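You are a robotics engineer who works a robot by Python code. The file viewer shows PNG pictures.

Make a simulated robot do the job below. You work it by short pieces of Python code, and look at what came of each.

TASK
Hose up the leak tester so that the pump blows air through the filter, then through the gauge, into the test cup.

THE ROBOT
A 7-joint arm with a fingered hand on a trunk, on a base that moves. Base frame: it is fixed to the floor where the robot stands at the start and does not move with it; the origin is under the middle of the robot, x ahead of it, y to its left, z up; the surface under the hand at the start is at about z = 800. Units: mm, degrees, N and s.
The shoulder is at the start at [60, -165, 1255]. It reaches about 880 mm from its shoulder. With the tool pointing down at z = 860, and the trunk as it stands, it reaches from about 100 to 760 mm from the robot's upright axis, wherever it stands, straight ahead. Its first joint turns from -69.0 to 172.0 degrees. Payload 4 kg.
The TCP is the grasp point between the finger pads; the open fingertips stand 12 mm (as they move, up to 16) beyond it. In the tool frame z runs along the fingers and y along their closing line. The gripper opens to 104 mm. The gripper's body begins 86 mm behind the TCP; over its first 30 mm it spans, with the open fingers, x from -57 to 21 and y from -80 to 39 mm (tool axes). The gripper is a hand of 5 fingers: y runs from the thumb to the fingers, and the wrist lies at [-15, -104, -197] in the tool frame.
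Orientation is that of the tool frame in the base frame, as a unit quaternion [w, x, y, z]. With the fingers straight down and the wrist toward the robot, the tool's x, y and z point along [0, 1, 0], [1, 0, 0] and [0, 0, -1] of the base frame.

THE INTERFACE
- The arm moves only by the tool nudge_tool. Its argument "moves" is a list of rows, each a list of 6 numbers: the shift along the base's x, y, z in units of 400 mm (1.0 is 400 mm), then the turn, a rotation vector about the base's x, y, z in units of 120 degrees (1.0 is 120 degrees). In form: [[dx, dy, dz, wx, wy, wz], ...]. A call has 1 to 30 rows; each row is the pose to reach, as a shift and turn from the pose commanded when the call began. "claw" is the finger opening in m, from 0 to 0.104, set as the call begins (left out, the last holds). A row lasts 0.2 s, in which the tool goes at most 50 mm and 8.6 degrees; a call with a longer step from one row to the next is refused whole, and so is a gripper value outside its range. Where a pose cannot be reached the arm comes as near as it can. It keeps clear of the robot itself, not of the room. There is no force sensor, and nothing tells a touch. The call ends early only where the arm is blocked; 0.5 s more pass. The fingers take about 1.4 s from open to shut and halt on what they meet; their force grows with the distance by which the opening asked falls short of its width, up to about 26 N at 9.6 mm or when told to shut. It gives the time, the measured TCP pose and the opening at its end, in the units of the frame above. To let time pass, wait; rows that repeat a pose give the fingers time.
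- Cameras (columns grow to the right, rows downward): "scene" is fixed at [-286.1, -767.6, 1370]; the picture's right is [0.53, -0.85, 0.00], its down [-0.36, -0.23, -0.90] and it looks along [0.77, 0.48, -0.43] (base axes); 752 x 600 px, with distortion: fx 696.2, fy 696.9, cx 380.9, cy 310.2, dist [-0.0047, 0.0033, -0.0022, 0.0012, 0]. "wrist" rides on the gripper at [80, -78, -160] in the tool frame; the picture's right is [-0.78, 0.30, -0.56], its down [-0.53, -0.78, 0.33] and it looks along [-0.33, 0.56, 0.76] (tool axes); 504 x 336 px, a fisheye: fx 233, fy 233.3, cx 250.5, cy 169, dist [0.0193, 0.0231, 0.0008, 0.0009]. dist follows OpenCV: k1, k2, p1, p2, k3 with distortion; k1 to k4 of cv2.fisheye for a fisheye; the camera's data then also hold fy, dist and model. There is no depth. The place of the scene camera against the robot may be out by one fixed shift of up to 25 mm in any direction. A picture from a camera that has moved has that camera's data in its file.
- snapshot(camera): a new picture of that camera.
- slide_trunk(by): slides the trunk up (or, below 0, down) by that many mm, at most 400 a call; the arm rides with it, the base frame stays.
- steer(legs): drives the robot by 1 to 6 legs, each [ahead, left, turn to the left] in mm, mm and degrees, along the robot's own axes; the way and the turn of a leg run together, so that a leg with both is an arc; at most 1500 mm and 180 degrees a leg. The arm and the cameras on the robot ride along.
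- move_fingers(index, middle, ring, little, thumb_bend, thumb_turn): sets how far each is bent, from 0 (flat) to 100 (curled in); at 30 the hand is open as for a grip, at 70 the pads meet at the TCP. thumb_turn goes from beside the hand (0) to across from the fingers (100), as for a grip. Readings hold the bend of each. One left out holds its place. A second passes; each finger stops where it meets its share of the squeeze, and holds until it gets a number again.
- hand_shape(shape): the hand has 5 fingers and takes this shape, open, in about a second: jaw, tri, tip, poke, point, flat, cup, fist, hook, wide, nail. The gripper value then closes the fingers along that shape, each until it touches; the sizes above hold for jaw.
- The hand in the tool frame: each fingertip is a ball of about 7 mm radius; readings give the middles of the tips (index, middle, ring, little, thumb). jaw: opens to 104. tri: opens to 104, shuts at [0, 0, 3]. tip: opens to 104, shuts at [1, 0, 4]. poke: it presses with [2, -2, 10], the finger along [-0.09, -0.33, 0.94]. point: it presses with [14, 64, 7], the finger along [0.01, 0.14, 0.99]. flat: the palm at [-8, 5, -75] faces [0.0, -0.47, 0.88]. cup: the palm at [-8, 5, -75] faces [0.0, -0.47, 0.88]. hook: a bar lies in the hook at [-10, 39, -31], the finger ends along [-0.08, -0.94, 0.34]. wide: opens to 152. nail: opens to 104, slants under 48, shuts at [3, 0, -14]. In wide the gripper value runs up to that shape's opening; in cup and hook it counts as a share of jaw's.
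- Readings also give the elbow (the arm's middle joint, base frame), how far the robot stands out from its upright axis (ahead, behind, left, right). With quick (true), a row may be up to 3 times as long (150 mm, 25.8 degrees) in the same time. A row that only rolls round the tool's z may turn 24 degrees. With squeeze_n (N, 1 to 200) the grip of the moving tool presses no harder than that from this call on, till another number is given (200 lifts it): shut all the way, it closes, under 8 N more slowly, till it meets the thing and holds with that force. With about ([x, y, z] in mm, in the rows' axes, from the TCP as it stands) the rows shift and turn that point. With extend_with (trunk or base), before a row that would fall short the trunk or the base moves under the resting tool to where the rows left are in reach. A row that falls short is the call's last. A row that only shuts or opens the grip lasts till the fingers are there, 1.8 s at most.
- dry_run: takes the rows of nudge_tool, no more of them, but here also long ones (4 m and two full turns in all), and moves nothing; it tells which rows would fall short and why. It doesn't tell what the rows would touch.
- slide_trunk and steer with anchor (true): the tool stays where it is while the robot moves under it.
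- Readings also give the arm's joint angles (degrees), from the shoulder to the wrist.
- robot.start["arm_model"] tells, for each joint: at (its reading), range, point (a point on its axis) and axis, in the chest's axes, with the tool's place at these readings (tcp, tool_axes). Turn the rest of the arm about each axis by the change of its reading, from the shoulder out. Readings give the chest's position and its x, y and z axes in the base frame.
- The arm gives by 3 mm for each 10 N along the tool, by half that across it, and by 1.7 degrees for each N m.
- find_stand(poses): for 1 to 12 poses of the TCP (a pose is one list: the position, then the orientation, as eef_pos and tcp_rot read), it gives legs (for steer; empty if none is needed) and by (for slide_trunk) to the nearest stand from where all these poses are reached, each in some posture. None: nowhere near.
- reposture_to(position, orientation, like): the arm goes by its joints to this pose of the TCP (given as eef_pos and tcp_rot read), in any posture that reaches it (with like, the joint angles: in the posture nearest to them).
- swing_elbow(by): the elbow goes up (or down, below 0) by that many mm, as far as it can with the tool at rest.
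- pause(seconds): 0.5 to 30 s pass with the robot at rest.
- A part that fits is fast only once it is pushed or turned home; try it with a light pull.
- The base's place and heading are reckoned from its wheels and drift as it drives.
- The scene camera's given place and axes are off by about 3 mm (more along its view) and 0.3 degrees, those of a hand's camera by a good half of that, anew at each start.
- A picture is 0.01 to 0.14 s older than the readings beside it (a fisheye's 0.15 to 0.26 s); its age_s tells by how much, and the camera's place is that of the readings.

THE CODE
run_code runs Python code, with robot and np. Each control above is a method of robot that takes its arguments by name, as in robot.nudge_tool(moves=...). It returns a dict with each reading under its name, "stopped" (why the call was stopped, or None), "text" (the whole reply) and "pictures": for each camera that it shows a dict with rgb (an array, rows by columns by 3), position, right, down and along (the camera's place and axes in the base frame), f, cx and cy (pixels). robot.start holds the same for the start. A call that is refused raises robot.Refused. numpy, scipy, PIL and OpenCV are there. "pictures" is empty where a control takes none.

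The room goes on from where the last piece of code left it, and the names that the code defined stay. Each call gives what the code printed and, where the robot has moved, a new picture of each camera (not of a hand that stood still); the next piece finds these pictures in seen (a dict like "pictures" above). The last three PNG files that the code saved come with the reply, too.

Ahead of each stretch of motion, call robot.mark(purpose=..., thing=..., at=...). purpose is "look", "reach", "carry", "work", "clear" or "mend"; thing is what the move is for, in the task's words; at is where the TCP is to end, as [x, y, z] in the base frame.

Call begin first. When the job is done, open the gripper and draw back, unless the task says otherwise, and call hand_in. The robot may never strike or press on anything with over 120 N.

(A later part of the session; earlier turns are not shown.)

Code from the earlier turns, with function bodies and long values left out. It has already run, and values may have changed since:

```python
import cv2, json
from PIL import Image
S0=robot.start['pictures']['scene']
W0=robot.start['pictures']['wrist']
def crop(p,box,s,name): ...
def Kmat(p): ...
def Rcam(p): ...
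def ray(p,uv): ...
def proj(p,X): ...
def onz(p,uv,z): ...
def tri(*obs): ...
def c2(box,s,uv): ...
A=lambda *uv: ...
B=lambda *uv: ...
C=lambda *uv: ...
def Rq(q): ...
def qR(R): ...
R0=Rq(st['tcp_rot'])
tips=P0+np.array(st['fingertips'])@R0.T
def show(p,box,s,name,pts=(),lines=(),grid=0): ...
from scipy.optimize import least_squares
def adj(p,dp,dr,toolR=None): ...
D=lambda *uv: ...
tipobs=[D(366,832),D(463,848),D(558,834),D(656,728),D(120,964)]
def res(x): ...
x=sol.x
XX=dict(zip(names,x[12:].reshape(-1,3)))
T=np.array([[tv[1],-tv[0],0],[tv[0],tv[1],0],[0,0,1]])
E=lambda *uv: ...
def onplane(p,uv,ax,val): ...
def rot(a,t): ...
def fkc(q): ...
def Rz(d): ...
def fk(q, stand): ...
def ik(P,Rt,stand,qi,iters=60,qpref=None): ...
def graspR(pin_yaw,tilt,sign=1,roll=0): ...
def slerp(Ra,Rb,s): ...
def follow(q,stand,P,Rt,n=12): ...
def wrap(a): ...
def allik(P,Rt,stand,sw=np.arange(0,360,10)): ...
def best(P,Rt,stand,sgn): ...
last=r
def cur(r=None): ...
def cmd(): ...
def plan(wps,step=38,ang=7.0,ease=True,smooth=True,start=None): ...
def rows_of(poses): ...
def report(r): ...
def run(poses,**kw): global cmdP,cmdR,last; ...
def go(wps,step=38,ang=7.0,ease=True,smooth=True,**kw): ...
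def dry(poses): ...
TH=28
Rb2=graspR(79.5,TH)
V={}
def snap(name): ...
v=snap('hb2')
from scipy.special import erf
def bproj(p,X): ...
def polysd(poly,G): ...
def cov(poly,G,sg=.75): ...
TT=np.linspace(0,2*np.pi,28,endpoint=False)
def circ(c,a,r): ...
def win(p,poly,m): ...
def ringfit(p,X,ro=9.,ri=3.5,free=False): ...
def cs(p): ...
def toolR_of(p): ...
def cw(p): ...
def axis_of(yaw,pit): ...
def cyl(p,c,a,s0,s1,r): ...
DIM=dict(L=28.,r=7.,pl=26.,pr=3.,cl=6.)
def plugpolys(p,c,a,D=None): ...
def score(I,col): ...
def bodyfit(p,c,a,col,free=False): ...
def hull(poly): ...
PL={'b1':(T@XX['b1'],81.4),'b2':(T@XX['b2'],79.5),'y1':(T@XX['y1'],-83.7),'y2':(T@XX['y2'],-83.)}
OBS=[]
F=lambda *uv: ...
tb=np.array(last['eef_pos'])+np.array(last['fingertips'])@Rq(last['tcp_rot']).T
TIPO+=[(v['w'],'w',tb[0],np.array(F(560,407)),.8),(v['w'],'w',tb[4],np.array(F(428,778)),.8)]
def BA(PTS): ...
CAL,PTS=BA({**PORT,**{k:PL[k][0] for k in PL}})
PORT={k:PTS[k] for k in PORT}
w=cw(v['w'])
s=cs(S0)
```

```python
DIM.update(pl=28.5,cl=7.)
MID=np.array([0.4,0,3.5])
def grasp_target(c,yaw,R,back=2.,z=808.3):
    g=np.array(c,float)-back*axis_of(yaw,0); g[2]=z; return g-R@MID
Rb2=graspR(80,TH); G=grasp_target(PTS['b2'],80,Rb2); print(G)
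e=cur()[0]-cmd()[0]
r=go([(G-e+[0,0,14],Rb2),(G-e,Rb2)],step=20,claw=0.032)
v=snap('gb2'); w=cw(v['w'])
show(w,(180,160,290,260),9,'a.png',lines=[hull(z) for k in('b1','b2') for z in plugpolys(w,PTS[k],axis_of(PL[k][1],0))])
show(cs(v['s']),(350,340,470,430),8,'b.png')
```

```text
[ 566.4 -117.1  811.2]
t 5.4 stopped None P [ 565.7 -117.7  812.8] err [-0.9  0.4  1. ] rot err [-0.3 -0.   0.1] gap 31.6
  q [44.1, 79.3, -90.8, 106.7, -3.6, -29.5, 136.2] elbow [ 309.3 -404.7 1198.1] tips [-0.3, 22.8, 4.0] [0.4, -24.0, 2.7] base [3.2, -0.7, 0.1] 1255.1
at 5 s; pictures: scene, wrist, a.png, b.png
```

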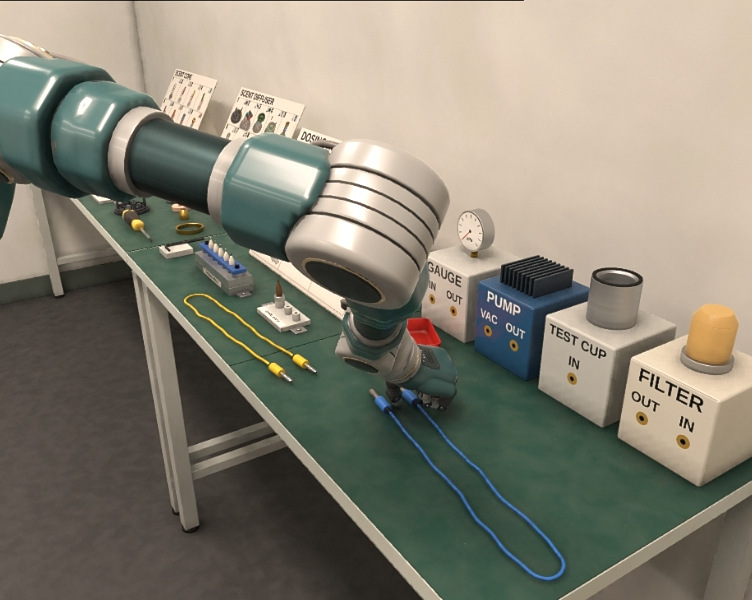

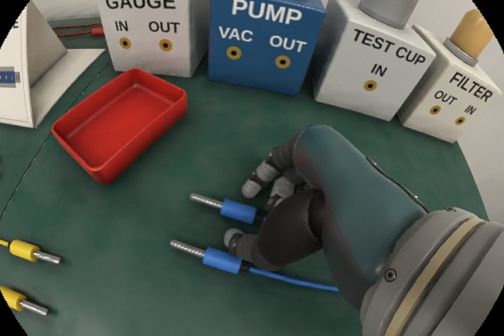

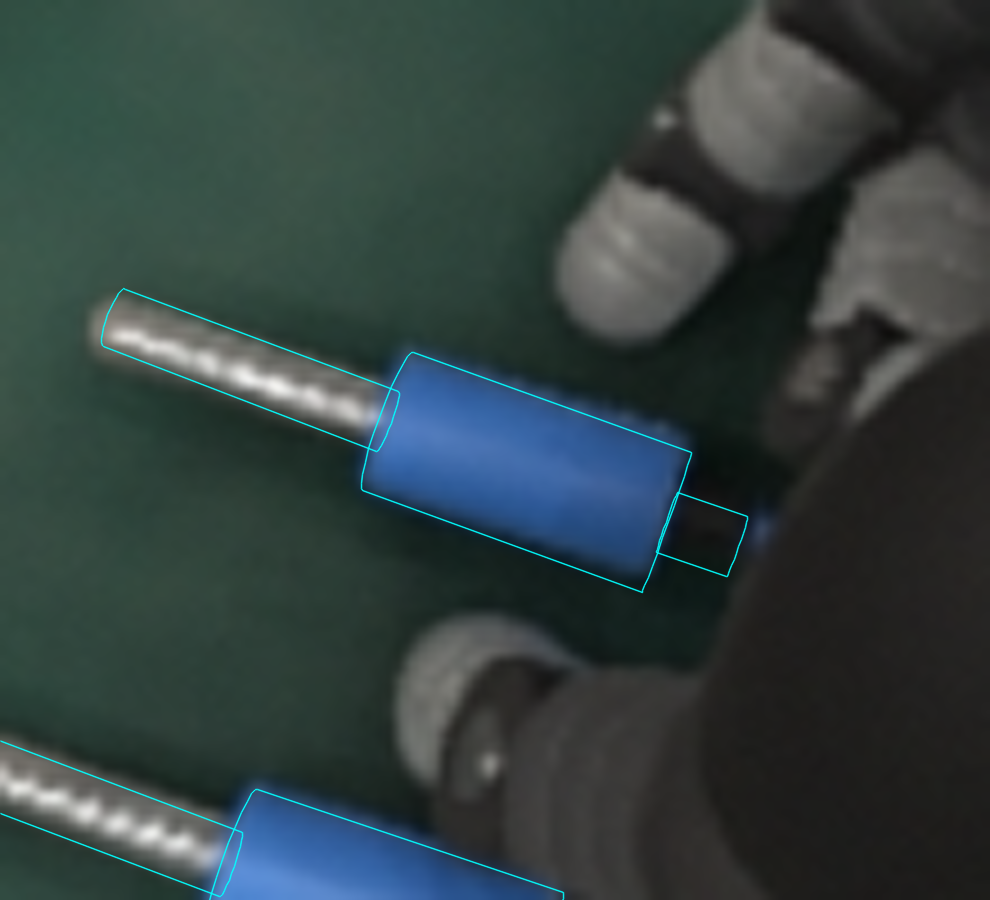

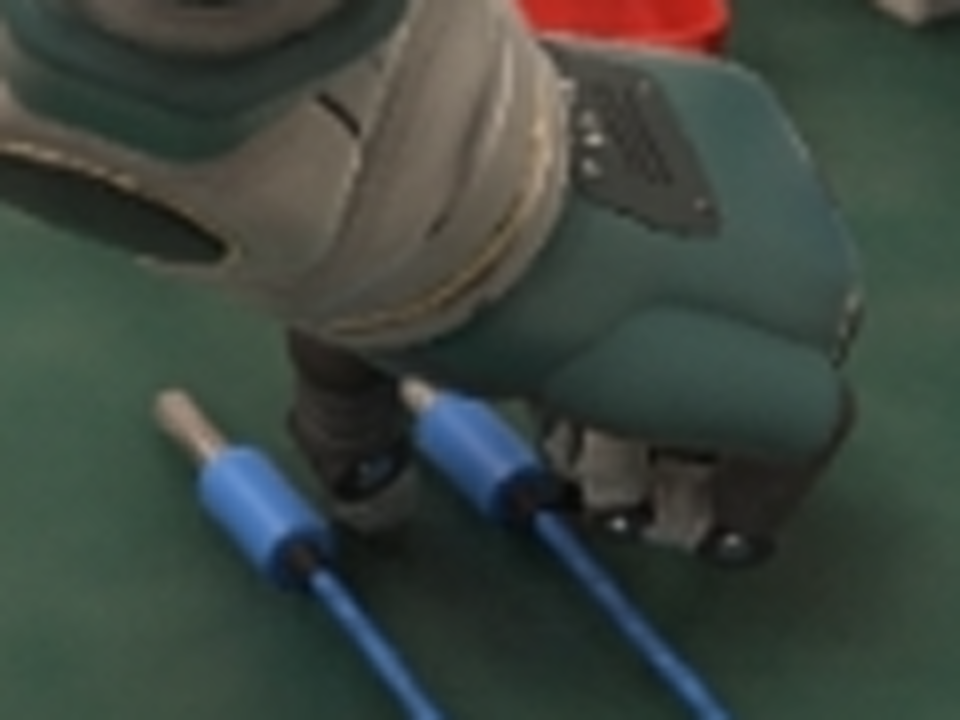

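```python
P,R=cmd()
r=run([(P+[0.5,0,-0.3],R)],claw=0.0)
v=snap('cb2'); w=cw(v['w'])
show(w,(180,160,290,260),9,'a.png',lines=[hull(z) for k in('b2',) for z in plugpolys(w,PTS[k],axis_of(PL[k][1],0))])
print(r['text'])
```

```text
t 6.3 stopped None P [ 566.1 -117.5  813.6] err [-0.9  0.6  2.1] rot err [-0.3 -0.   0.1] gap 9.7
  q [44.2, 79.2, -90.8, 106.7, -3.3, -29.6, 136.0] elbow [ 314.5 -405.1 1193.6] tips [0.9, 10.9, 4.9] [0.5, -14.8, 3.6] base [3.2, -0.7, 0.1] 1255.1
t: 6.3
eef_pos: [466.2, -342.0, 813.6]
tcp_rot: [-0.111, 0.859, 0.453, 0.212]
finger_gap: 9.7
shape: tip
bend: [65.0, 93.0, 95.0, 96.0, 64.0, 100.0]
fingertips: [[0.9, 10.9, 4.9], [-8.8, -3.6, -47.2], [-25.9, -7.0, -55.2], [-36.2, -9.0, -61.9], [0.5, -14.8, 3.6]]
joint angles: [44.2, 79.2, -90.8, 106.7, -3.3, -29.6, 136.0]
elbow: [117.9, -499.1, 1193.6]
joints allow a turn about the tool's z of: [130.0, -20.0]
trunk travel left (down, up): [-750.0, 160.0]
robot x, y, heading: [3.2, -0.7, 0.1]
stands out: [495.0, 240.0, 240.0, 565.0]
chest position: [1.1, -4.6, 1255.1]
chest axes: [[1.0, 0.0001, -0.0014], [0.0, 1.0, 0.0039], [0.0014, -0.0039, 1.0]]
at 6 s; pictures: scene, wrist, a.png
```

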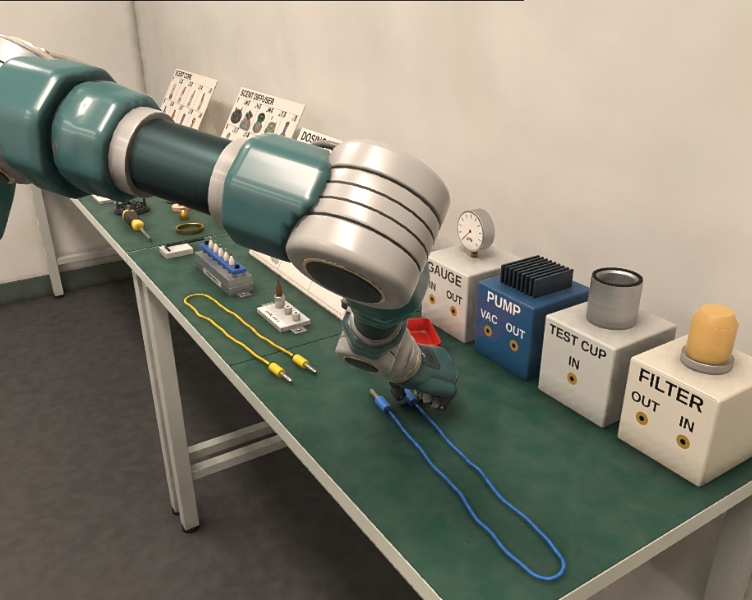

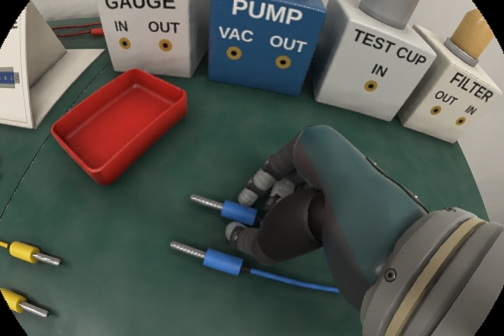

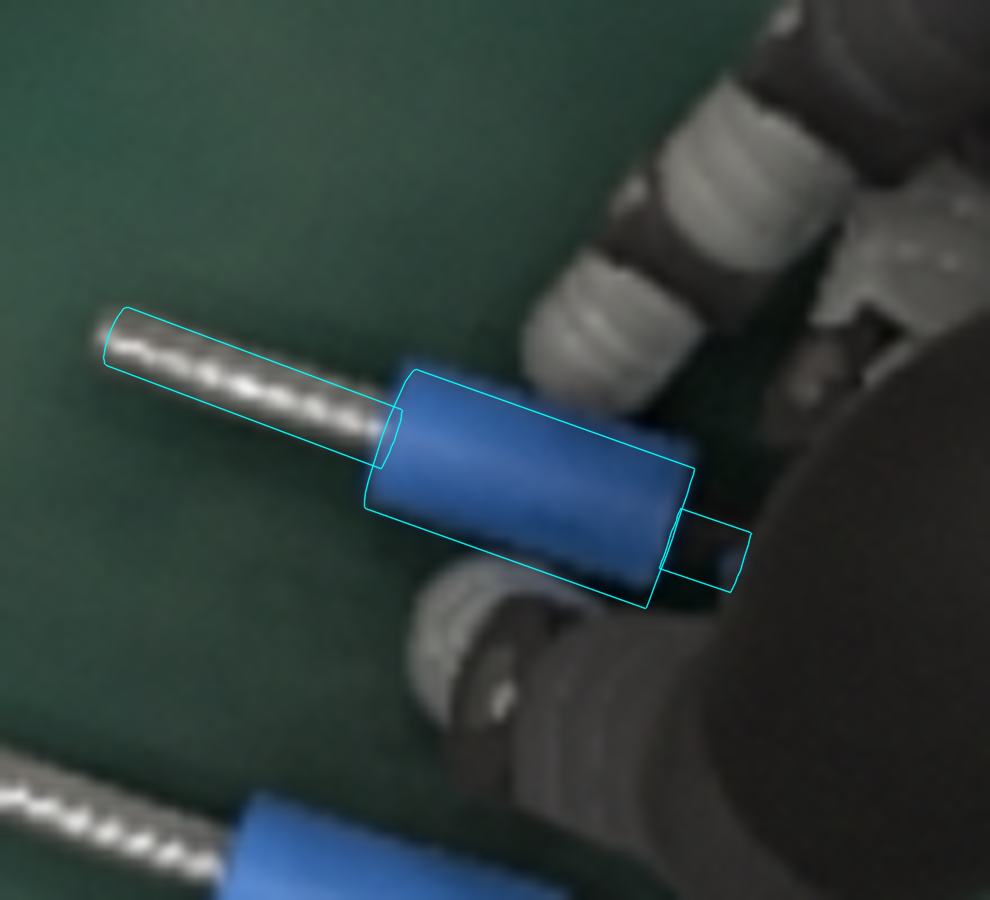

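```python
robot.mark(purpose="carry",thing="blue hose plug to filter IN",at=list(T.T@np.array([728,-430,854.])))
P,R=cmd()
r=go([(P+[0,0,12],R),(P+[8,-12,48],graspR(74,TH))],step=16)
v=snap('lb2'); w=cw(v['w'])
Pc,Rc=cur(V['cb2']['r']); hc=Rc.T@(PTS['b2']+[0.6,0,0]-Pc); ha=Rc.T@axis_of(80,0); print(hc,ha.round(3).tolist())
P,R=cur()
show(w,(180,160,290,260),9,'a.png',lines=[hull(z) for z in plugpolys(w,P+R@hc,R@ha)])
```

```text
t 7.8 stopped None P [ 573.4 -128.7  859.7] err [-1.6  1.5  0.2] rot err [-0.1  0.4 -0. ] gap 0.0
  q [47.9, 84.2, -88.8, 113.2, 7.8, -35.5, 130.4] elbow [ 299.1 -414.6 1220.2] tips [2.0, 1.8, 4.3] [-2.8, -4.2, 1.9] base [3.2, -0.7, 0.1] 1255.1
[1.6 0.7 6.7] [0.886, 0.002, 0.465]
at 8 s; pictures: scene, wrist, a.png
```

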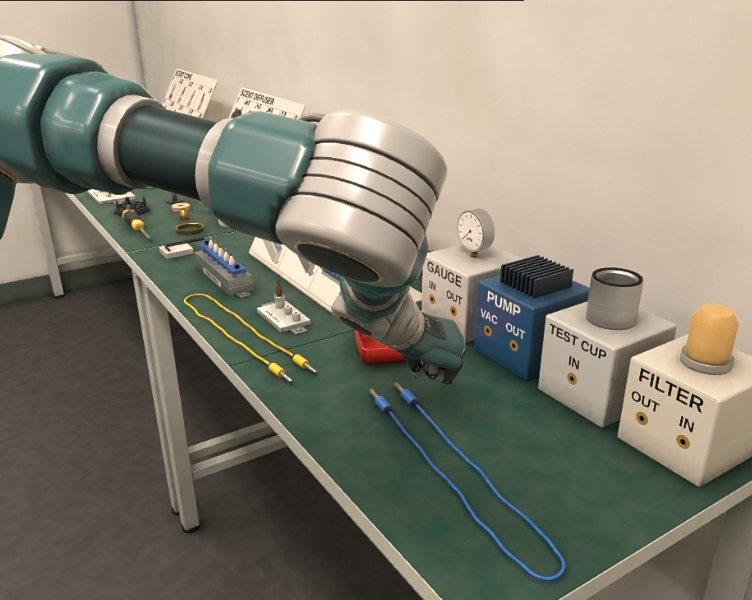

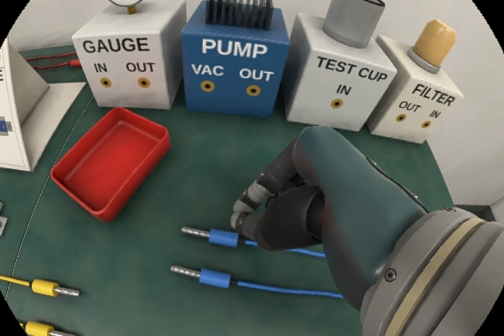

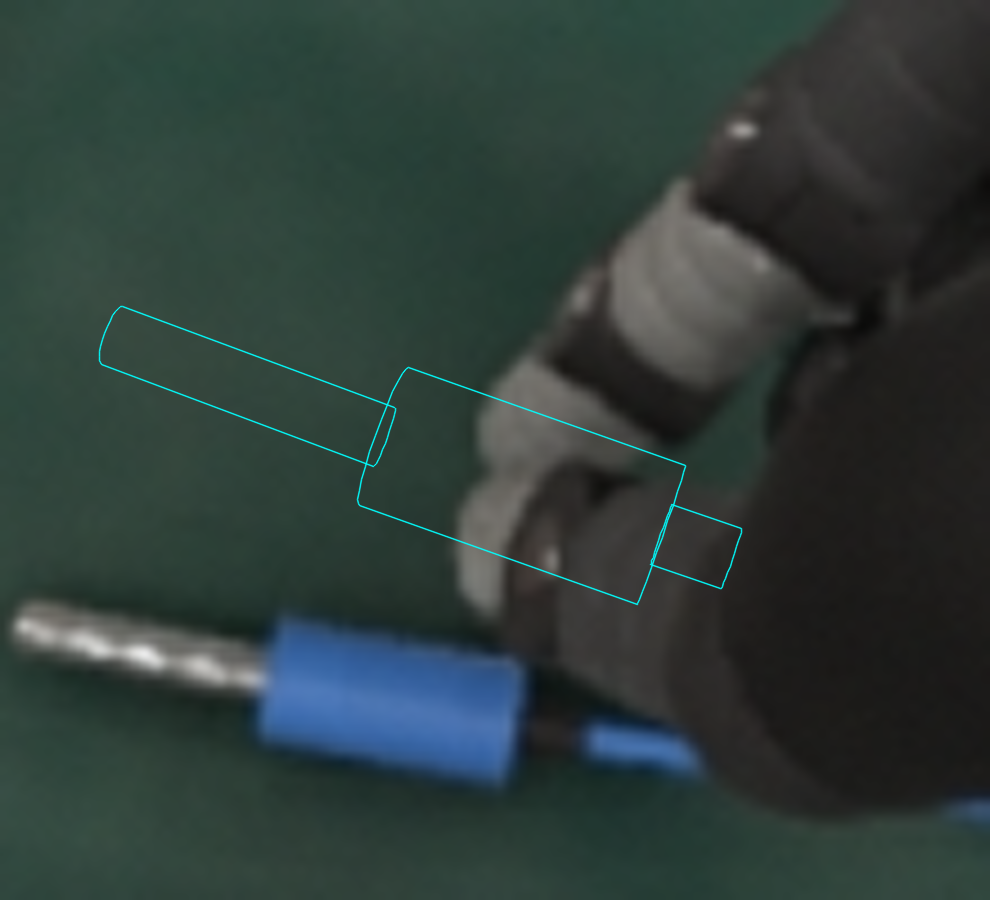

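```python
def toolpt(vv,uv,x):
    w=cw(vv['w']); o,d=ray(w,uv); R=Rq(vv['r']['tcp_rot']); o=R.T@(o-np.array(vv['r']['eef_pos'])); d=R.T@d
    return o+d*(x-o[0])/d[0]
H=lambda *uv:c2((180,160),9,uv)
for nm,uv,x in [('itip',H(592,352),1),('iDIP',H(672,268),2),('iDIPside',H(632,190),10),('iPIP',H(820,90),4),('iPIPside',H(787,15),13),('ttip',H(485,635),0.5),('tIPside',H(500,698),9.5)]:
    print(nm,toolpt(V['cb2'],uv,x))
w=cw(v['w']); s=cs(v['s'])
for k in ('b1','b2'):
    a=axis_of(PL[k][1],0); X,e=tri((w,bodyfit(w,PTS[k],a,'b')),(s,bodyfit(s,PTS[k],a,'b'))); print(k,T@X,e)
show(w,(160,190,260,290),10,'a.png',lines=[hull(z) for k in('b1','b2') for z in plugpolys(w,PTS[k],axis_of(PL[k][1],0))])
show(s,(370,320,480,420),9,'b.png')
show(cs(V['cb2']['s']),(370,350,470,420),10,'c.png')
```

```text
itip [ 1.  15.4  5.1]
iDIP [ 2.  20.7 -7.2]
iDIPside [ 10.   23.6 -10.2]
iPIP [  4.   32.1 -27.4]
iPIPside [ 13.   31.3 -34. ]
ttip [  0.5 -14.7   7.1]
tIPside [  9.5 -28.  -18.4]
b1 [ 523.7 -108.1  808. ] [0.5 0.5]
b2 [ 565.2 -113.7  808.7] [0.8 0.8]
at 8 s; pictures: a.png, b.png, c.png
```

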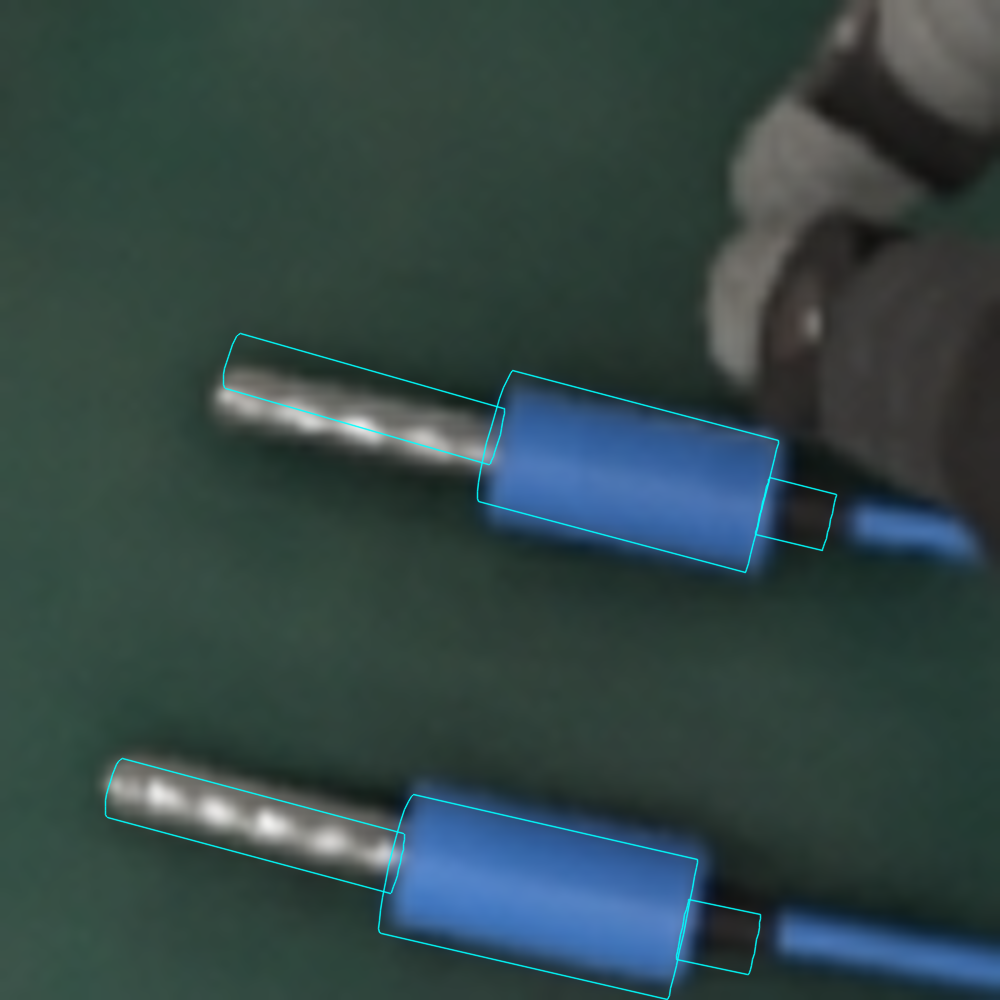

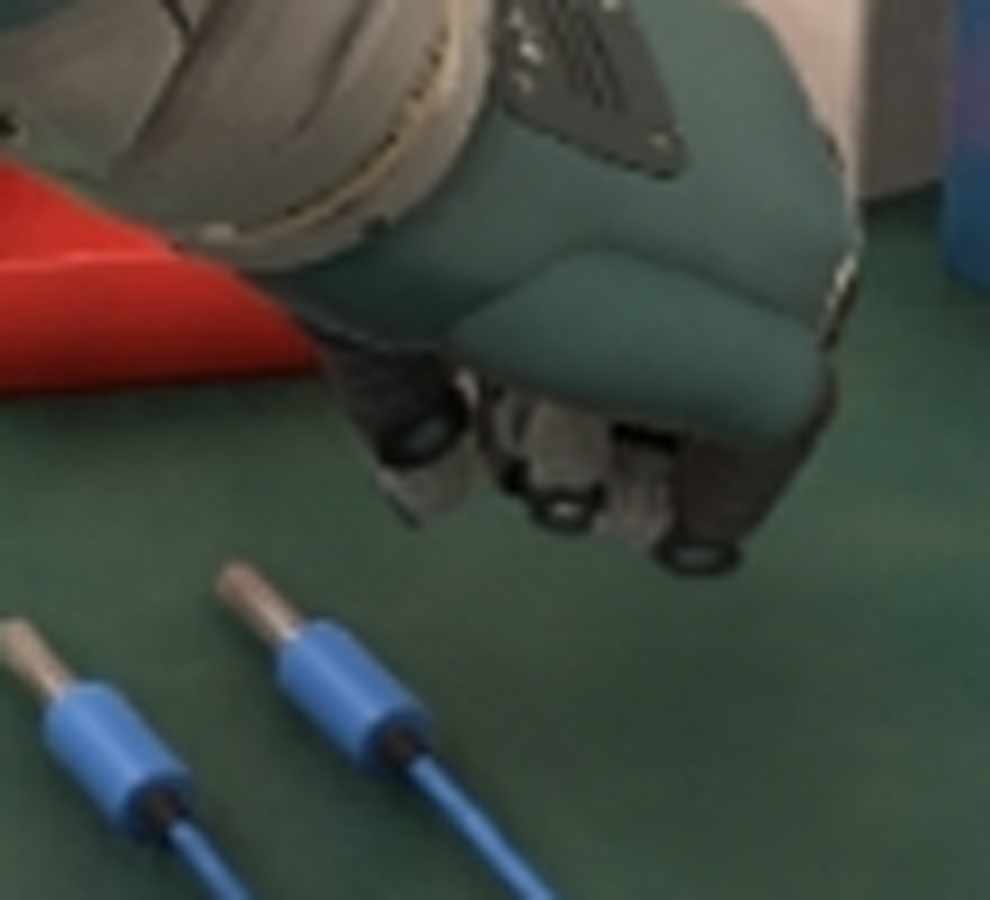

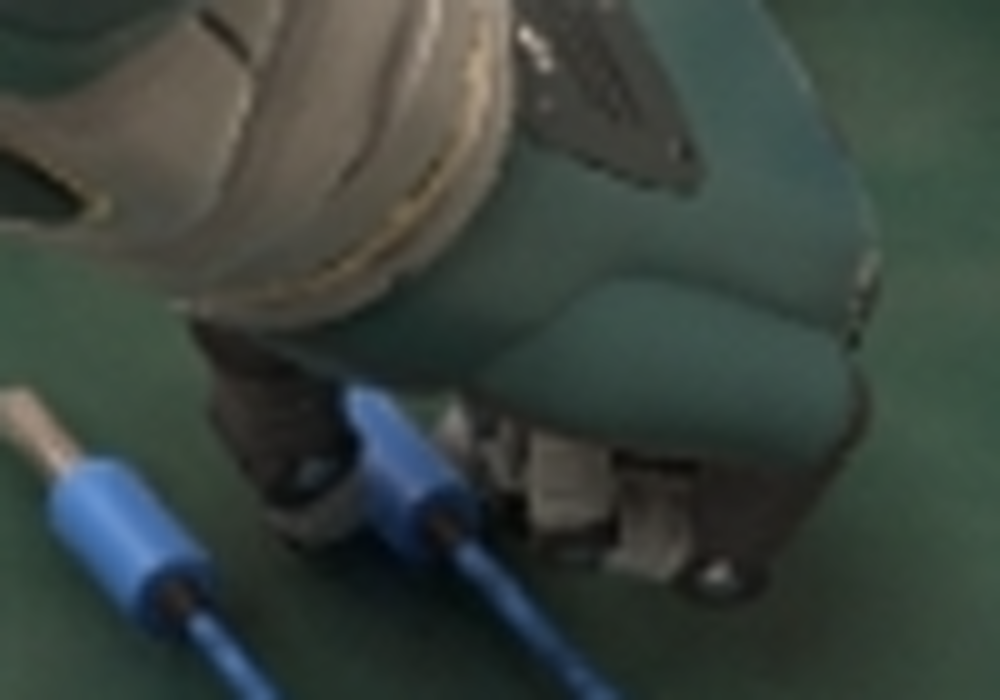

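```python
robot.mark(purpose="mend",thing="blue hose plug",at=[467,-341,803])
last=robot.hand_shape(shape='nail'); report(last); print(last['fingertips'],last['bend'])
TH=18
Rb2=graspR(85.5,TH)
r=go([((565.5,-114,826),Rb2)],step=16,ang=5,claw=0.024)
print(r['text'])
v=snap('hb2n'); w=cw(v['w']); s=cs(v['s'])
show(w,(180,160,290,260),9,'a.png',lines=[hull(z) for z in plugpolys(w,np.array([565.6,-113.3,808]),axis_of(86,0))])
show(s,(370,340,470,420),10,'b.png')
```

```text
t 8.7 stopped None P [ 573.3 -128.4  859.7] err [-1.8  1.7  0.2] rot err [-0.1  0.2  0. ] gap 92.0
  q [47.9, 84.3, -88.8, 113.2, 7.8, -35.4, 130.3] elbow [ 297.6 -415.9 1222.9] tips [0.2, 55.4, 2.3] [0.5, -52.9, 4.3] base [3.2, -0.7, 0.1] 1255.1
[[0.2, 55.4, 2.3], [-9.2, -4.3, -47.3], [-23.6, -7.1, -56.8], [-36.2, -7.9, -62.6], [0.5, -52.9, 4.3]] [33.0, 93.0, 96.0, 97.0, 34.0, 98.0]
t 10.3 stopped None P [ 563.5 -113.5  827.7] err [-2.   0.5  1.7] rot err [-0.1  0.2 -0.1] gap 29.2
  q [54.4, 79.2, -96.2, 110.0, 13.9, -36.0, 112.6] elbow [ 322.3 -399.2 1205.2] tips [1.9, 20.2, -13.3] [0.8, -24.6, -14.2] base [3.2, -0.7, 0.1] 1254.8
t: 10.3
eef_pos: [465.5, -337.3, 827.7]
tcp_rot: [-0.08, 0.852, 0.5, 0.133]
finger_gap: 29.2
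shape: nail
bend: [71.0, 93.0, 95.0, 96.0, 49.0, 100.0]
fingertips: [[1.9, 20.2, -13.3], [-9.2, -4.3, -47.3], [-24.3, -7.6, -55.2], [-36.2, -7.9, -62.6], [0.8, -24.6, -14.2]]
joint angles: [54.4, 79.2, -96.2, 110.0, 13.9, -36.0, 112.6]
elbow: [127.4, -497.0, 1205.2]
joints allow a turn about the tool's z of: [120.0, -360.0]
trunk travel left (down, up): [-750.0, 160.0]
robot x, y, heading: [3.2, -0.7, 0.1]
stands out: [520.0, 240.0, 240.0, 566.0]
chest position: [1.2, -4.5, 1254.8]
chest axes: [[1.0, 0.0, -0.0014], [0.0, 1.0, 0.0038], [0.0014, -0.0038, 1.0]]
at 10 s; pictures: scene, wrist, a.png, b.png
```

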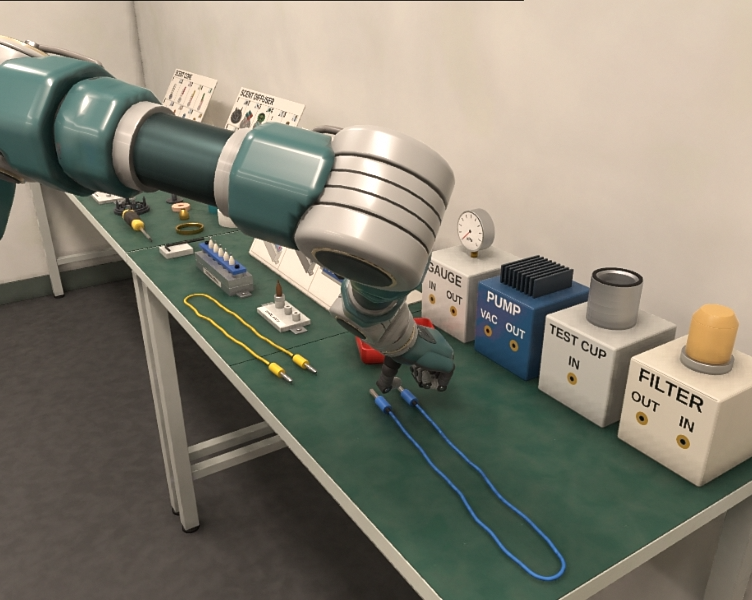

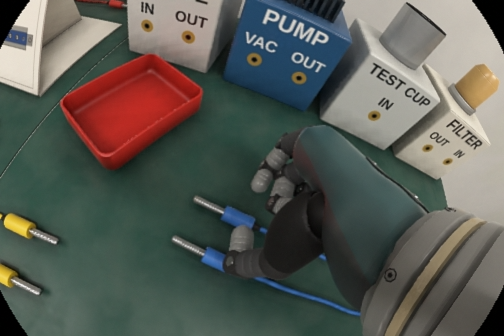

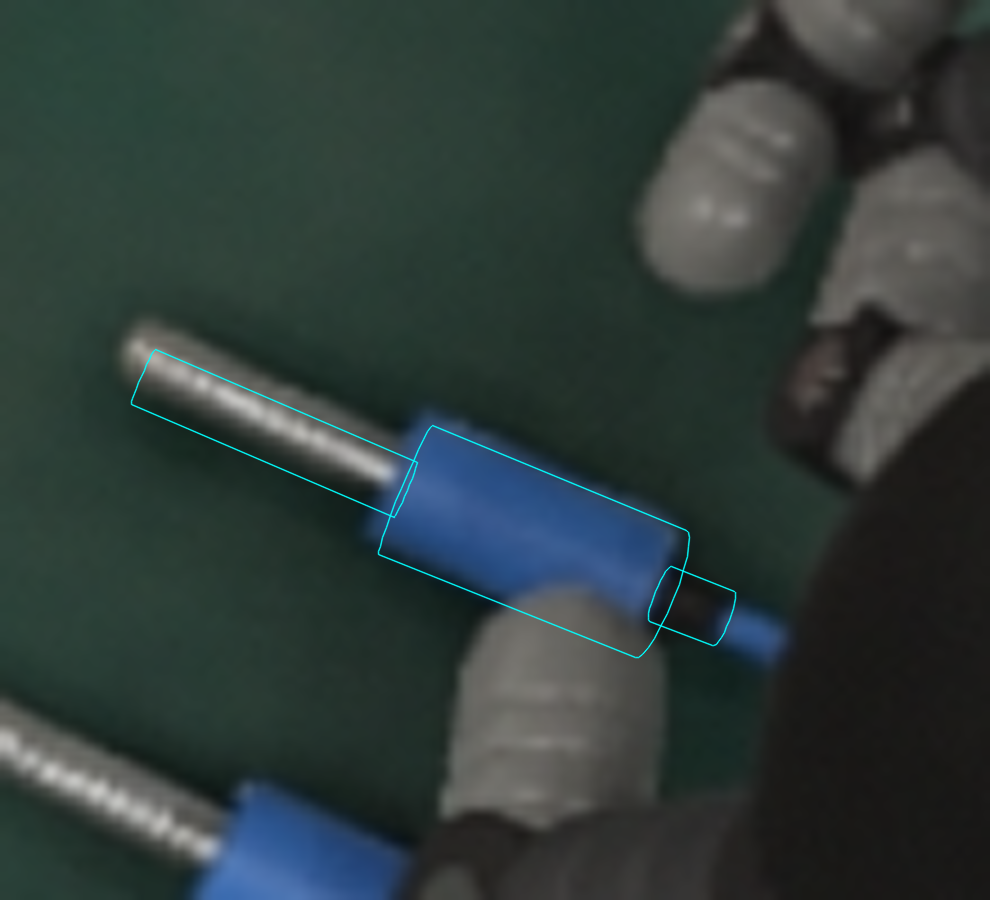

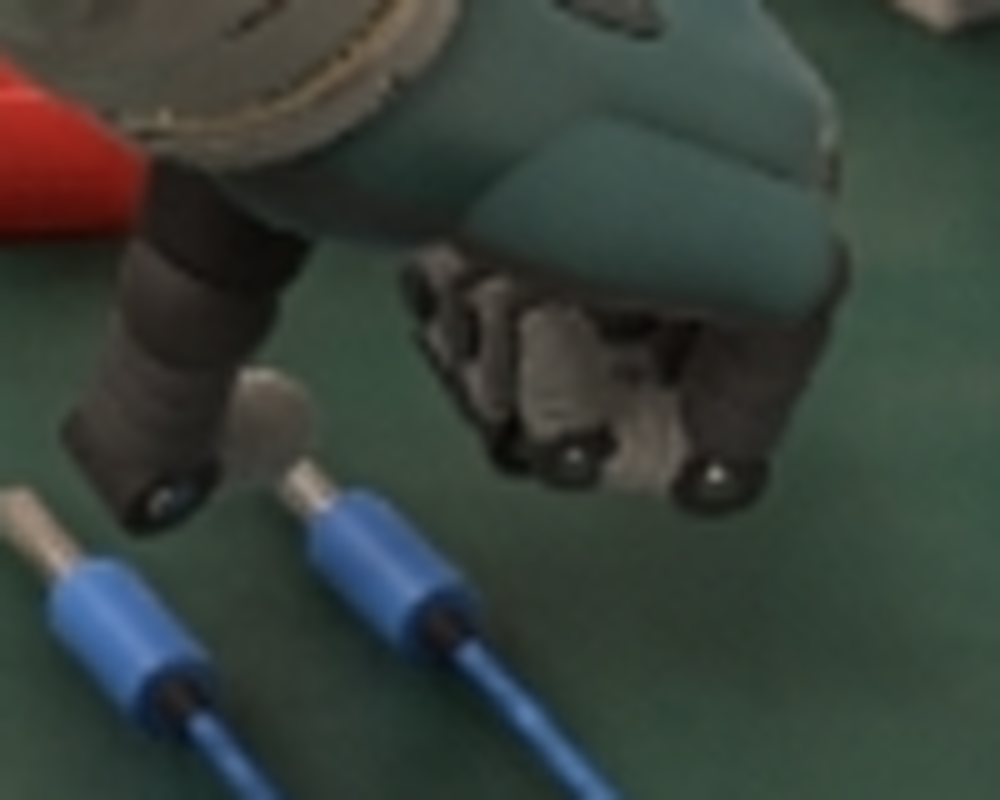

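```python
for nm,uv,x in [('itip',H(712,222),2),('iDIPside',H(745,32),11),('ttip',H(560,665),0.8),('tIPside',H(447,884),10)]:
    print(nm,toolpt(v,uv,x))
def toolpt_s(vv,uv,x):
    w=cs(vv['s']); o,d=ray(w,uv); R=Rq(vv['r']['tcp_rot']); o=R.T@(o-np.array(vv['r']['eef_pos'])); d=R.T@d
    return o+d*(x-o[0])/d[0]
Hs=lambda *uv:c2((370,340),10,uv)
for nm,uv,x in [('tIP',Hs(168,497),-9),('ttip',Hs(265,420),0.8),('littlePIP',Hs(718,480),-51),('littleDIP',Hs(572,460),-46)]: print(nm,toolpt_s(v,uv,x))
P,R=cur(); ft=np.array(last['fingertips'])
show(w,(195,150,305,290),7,'a.png',pts=bproj(w,P+ft@R.T))
show(s,(370,340,470,420),10,'b.png',pts=bproj(s,P+ft@R.T))
print(robot.snapshot(camera='wrist')['text'])
```

```text
itip [ 2.  27.1 -9.9]
iDIPside [ 11.   38.9 -21.3]
ttip [  0.8 -18.   -7.9]
tIPside [ 10.  -42.3 -20.1]
tIP [ -9.  -44.2 -18.7]
ttip [  0.8 -23.1 -16.8]
littlePIP [-51.   14.8 -44.3]
littleDIP [-46.   -7.2 -51.1]
taken
at 10 s; pictures: a.png, b.png
```

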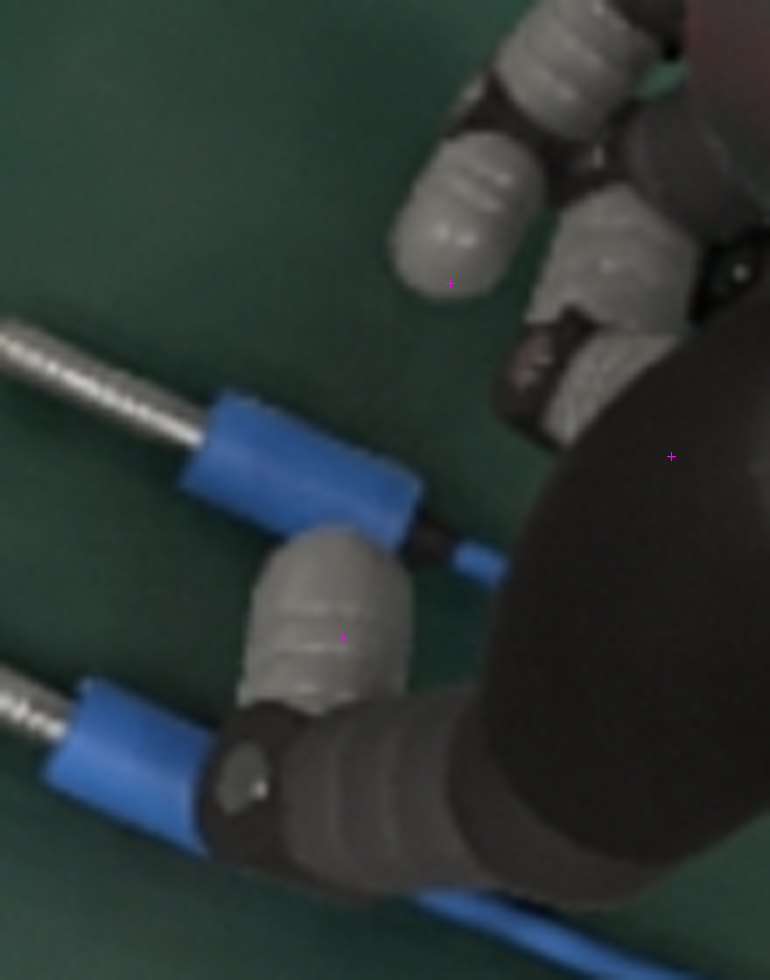

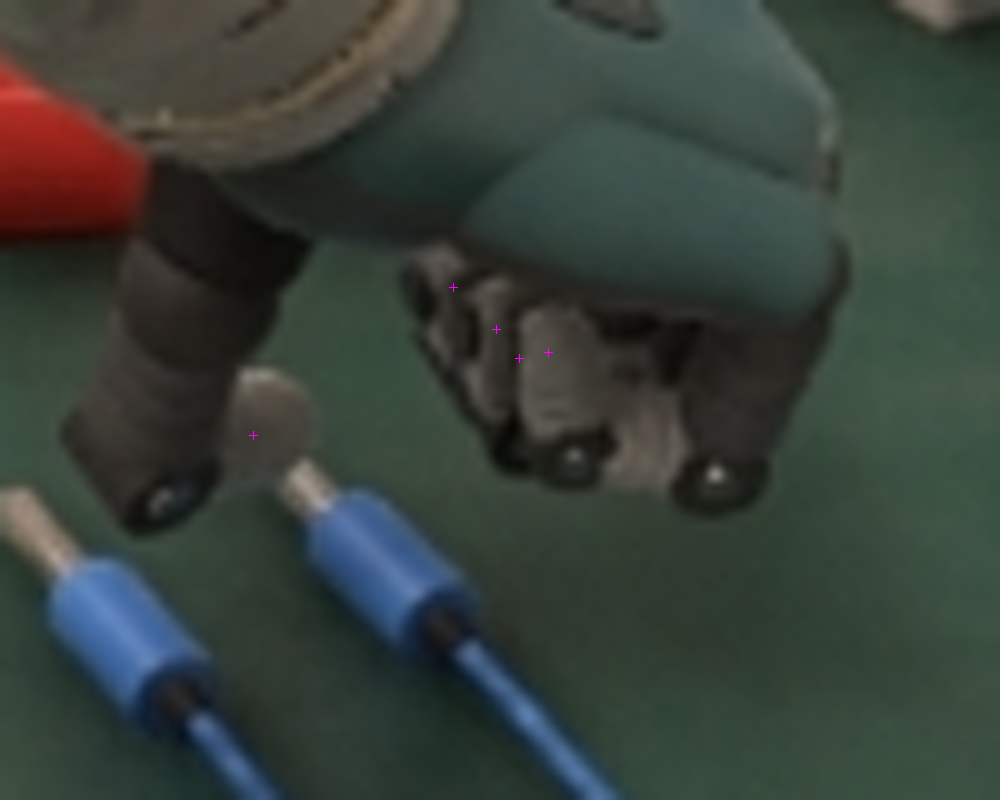

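```python
sn=robot.snapshot(camera='wrist'); print(sn.keys())
def addports(p,kind,names=None):
    pc=cs(p) if kind=='s' else cw(p)
    for k in (names or PORT):
        uv=bproj(pc,PORT[k])
        if 8<uv[0]<p['rgb'].shape[1]-8 and 8<uv[1]<p['rgb'].shape[0]-8:
            o=ringfit(pc,PORT[k],9.1,3.2); OBS.append((p,kind,k,o)); print(k,(o-uv).round(2),end=' ')
    print()
for nm in ('gb2','lb2','hb2n'):
    p=V[nm]['w']; addports(p,'w')
    for k in ('y1','y2','b1'):
        uv=bproj(cw(p),PTS[k])
        if 25<uv[0] and uv[1]<310 and not(nm=='hb2n' and k=='b1'): OBS.append((p,'w',k,bodyfit(cw(p),PTS[k],axis_of(PL[k][1],0),k[0])))
CAL,PTS=BA(PTS)
for k in PTS: print(k,PTS[k])
PORT={k:PTS[k] for k in PORT}
ims=[]
for nm in ('hb2','gb2','cb2','lb2'):
    vv=V[nm]; w=cw(vv['w']); P,R=cur(vv['r']); ft=np.array(vv['r']['fingertips'])[[0,4]]; L=[]
    for f_ in ft:
        X=P+R@f_; d=X-T@w['position']; L.append(hull(bproj(w,circ(X,d/np.linalg.norm(d),7.))))
    show(w,(210,165,280,260),7,'a.png',lines=L); ims.append(np.array(Image.open('a.png')))
Image.fromarray(np.vstack([np.hstack(ims[:2]),np.hstack(ims[2:])])).save('a.png')
```

```text
dict_keys(['stopped', 'text', 'taken', 'pictures'])
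gIN [-0.5 -0. ] gOUT [-0.5 -0.1] pVAC [-0.5 -0.2] pOUT [-0.6 -0.4] tIN [-0.7 -0.6] fOUT [-0.7 -0.8] fIN [-0.7 -0.8] 
gIN [ 0.2 -1. ] gOUT [ 0.3 -1.1] pVAC [ 0.5 -1.1] pOUT [ 0.5 -1.1] tIN [ 0.4 -1.1] fOUT [ 0.2 -1.1] fIN [ 0.1 -1.1] 
gIN [-1.1 -0.1] gOUT [-1.3 -0.3] pVAC [-1.5 -0.7] pOUT [-1.6 -1. ] tIN [-1.4 -1.4] fOUT [-1.  -1.5] fIN [-0.9 -1.6] 
cost 19.686619276514055 203
[3.24, 2.68, -18.74, 0.03, -0.15, 0.26, -1.57, 2.71, 0.32, -0.04, -0.05, 0.19]
[[-0.05, -0.18, 0.11, -0.09, -0.01, 0.04], [0.51, -0.01, -0.01, 0.03, -0.03, 0.06], [-0.06, -0.07, 0.09, -0.0, -0.01, -0.04], [0.15, 0.73, -0.46, 0.06, 0.08, 0.02], [-0.51, -0.44, 0.26, 0.01, -0.03, -0.16]]
gIN [744.7  73.1 850.6]
gOUT [744.8  13.4 850.6]
pVAC [745.1 -74.3 850.6]
pOUT [ 745.2 -134.2  850.6]
tIN [ 745.3 -252.3  850.6]
fOUT [ 745.3 -370.5  850.7]
fIN [ 745.3 -430.5  850.7]
b1 [ 523.7 -107.2  807.7]
b2 [ 567.7 -112.9  807.8]
y1 [438.2  69.1 807.9]
y2 [482.3  72.6 807.8]
at 10 s; pictures: a.png
```

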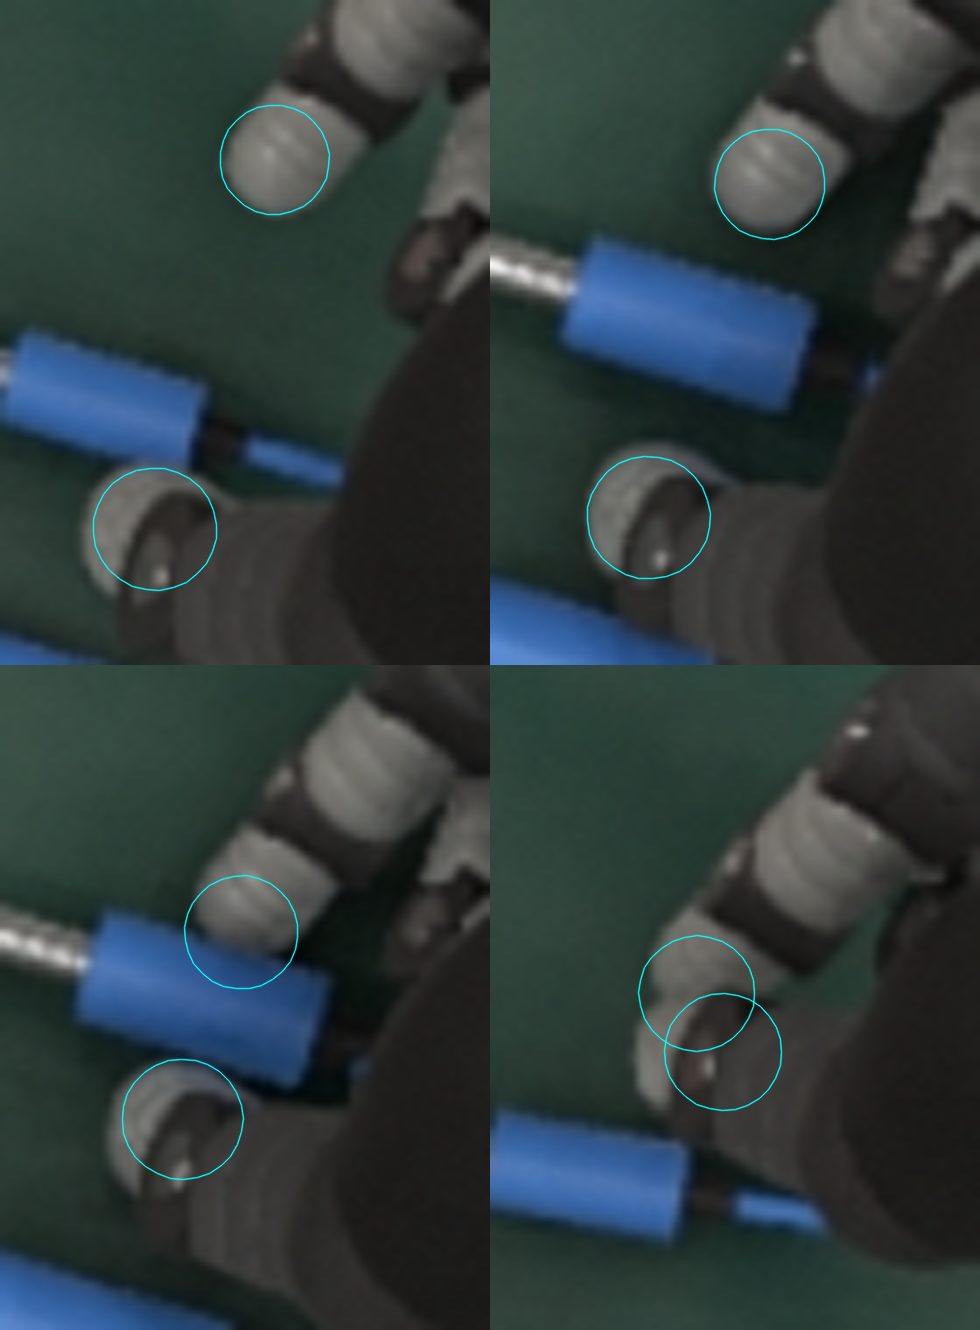

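```python
NM=np.array([1.5,0,-13.5])
def grasp_target(c,yaw,R,back=2.,z=808.3,mid=None):
    g=np.array(c,float)-back*axis_of(yaw,0); g[2]=z; return g-R@(NM if mid is None else mid)
Rb1=graspR(81.5,TH); G=grasp_target(PTS['b1'],81.5,Rb1,back=2); print(G)
robot.mark(purpose="reach",thing="blue hose plug",at=list(T.T@G))
r=go([(G+[12,0,28],Rb1),(G+[0,0,15],Rb1)],step=20,claw=0.024)
v=snap('hb1'); 
def locw(p,names=None,verbose=True):
    # wrist camera pose refined on the port rings
    w=cw(p); ob=[]
    for k in (names or PORT):
        uv=bproj(w,PORT[k])
        if 8<uv[0]<496 and 8<uv[1]<328: ob.append((k,ringfit(w,PORT[k],9.1,3.2)))
    f=lambda x:np.r_[np.concatenate([(bproj(adj(w,x[:3],x[3:]),PORT[k])-o)/.2 for k,o in ob]),x[:3]/.6,x[3:]/.12]
    so=least_squares(f,np.zeros(6),loss='soft_l1',f_scale=2)
    if verbose: print('loc',[k for k,_ in ob],(T@so.x[:3]).round(2).tolist(),(T@so.x[3:]).round(2).tolist(),round(so.cost,1))
    return adj(w,so.x[:3],so.x[3:])
def tipcircles(w,r):
    P,R=cur(r); L=[]
    for f_ in np.array(r['fingertips'])[[0,4]]:
        X=P+R@f_; d=X-T@w['position']; L.append(hull(bproj(w,circ(X,d/np.linalg.norm(d),7.))))
    return L
w=locw(v['w']); s=cs(v['s'])
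show(w,(180,160,290,270),9,'a.png',lines=[hull(z) for z in plugpolys(w,PTS['b1'],axis_of(81.5,0))]+tipcircles(w,last))
show(s,(350,340,450,420),10,'b.png',lines=tipcircles(s,last))
```

```text
[ 523.8 -106.5  795. ]
t 11.5 stopped None P [ 523.7 -104.8  811.1] err [-0.1  1.7  1.1] rot err [-0.2  0.1 -0. ] gap 24.5
  q [48.5, 78.1, -95.9, 115.6, 3.9, -44.7, 124.5] elbow [ 319.3 -398.6 1194.4] tips [3.3, 19.6, -14.0] [2.7, -20.3, -14.5] base [3.2, -0.7, 0.1] 1254.8
loc ['gOUT', 'pVAC', 'pOUT', 'tIN', 'fOUT', 'fIN'] [0.44, -0.34, 1.84] [-0.09, -0.39, -0.02] 8.3
at 12 s; pictures: scene, wrist, a.png, b.png
```

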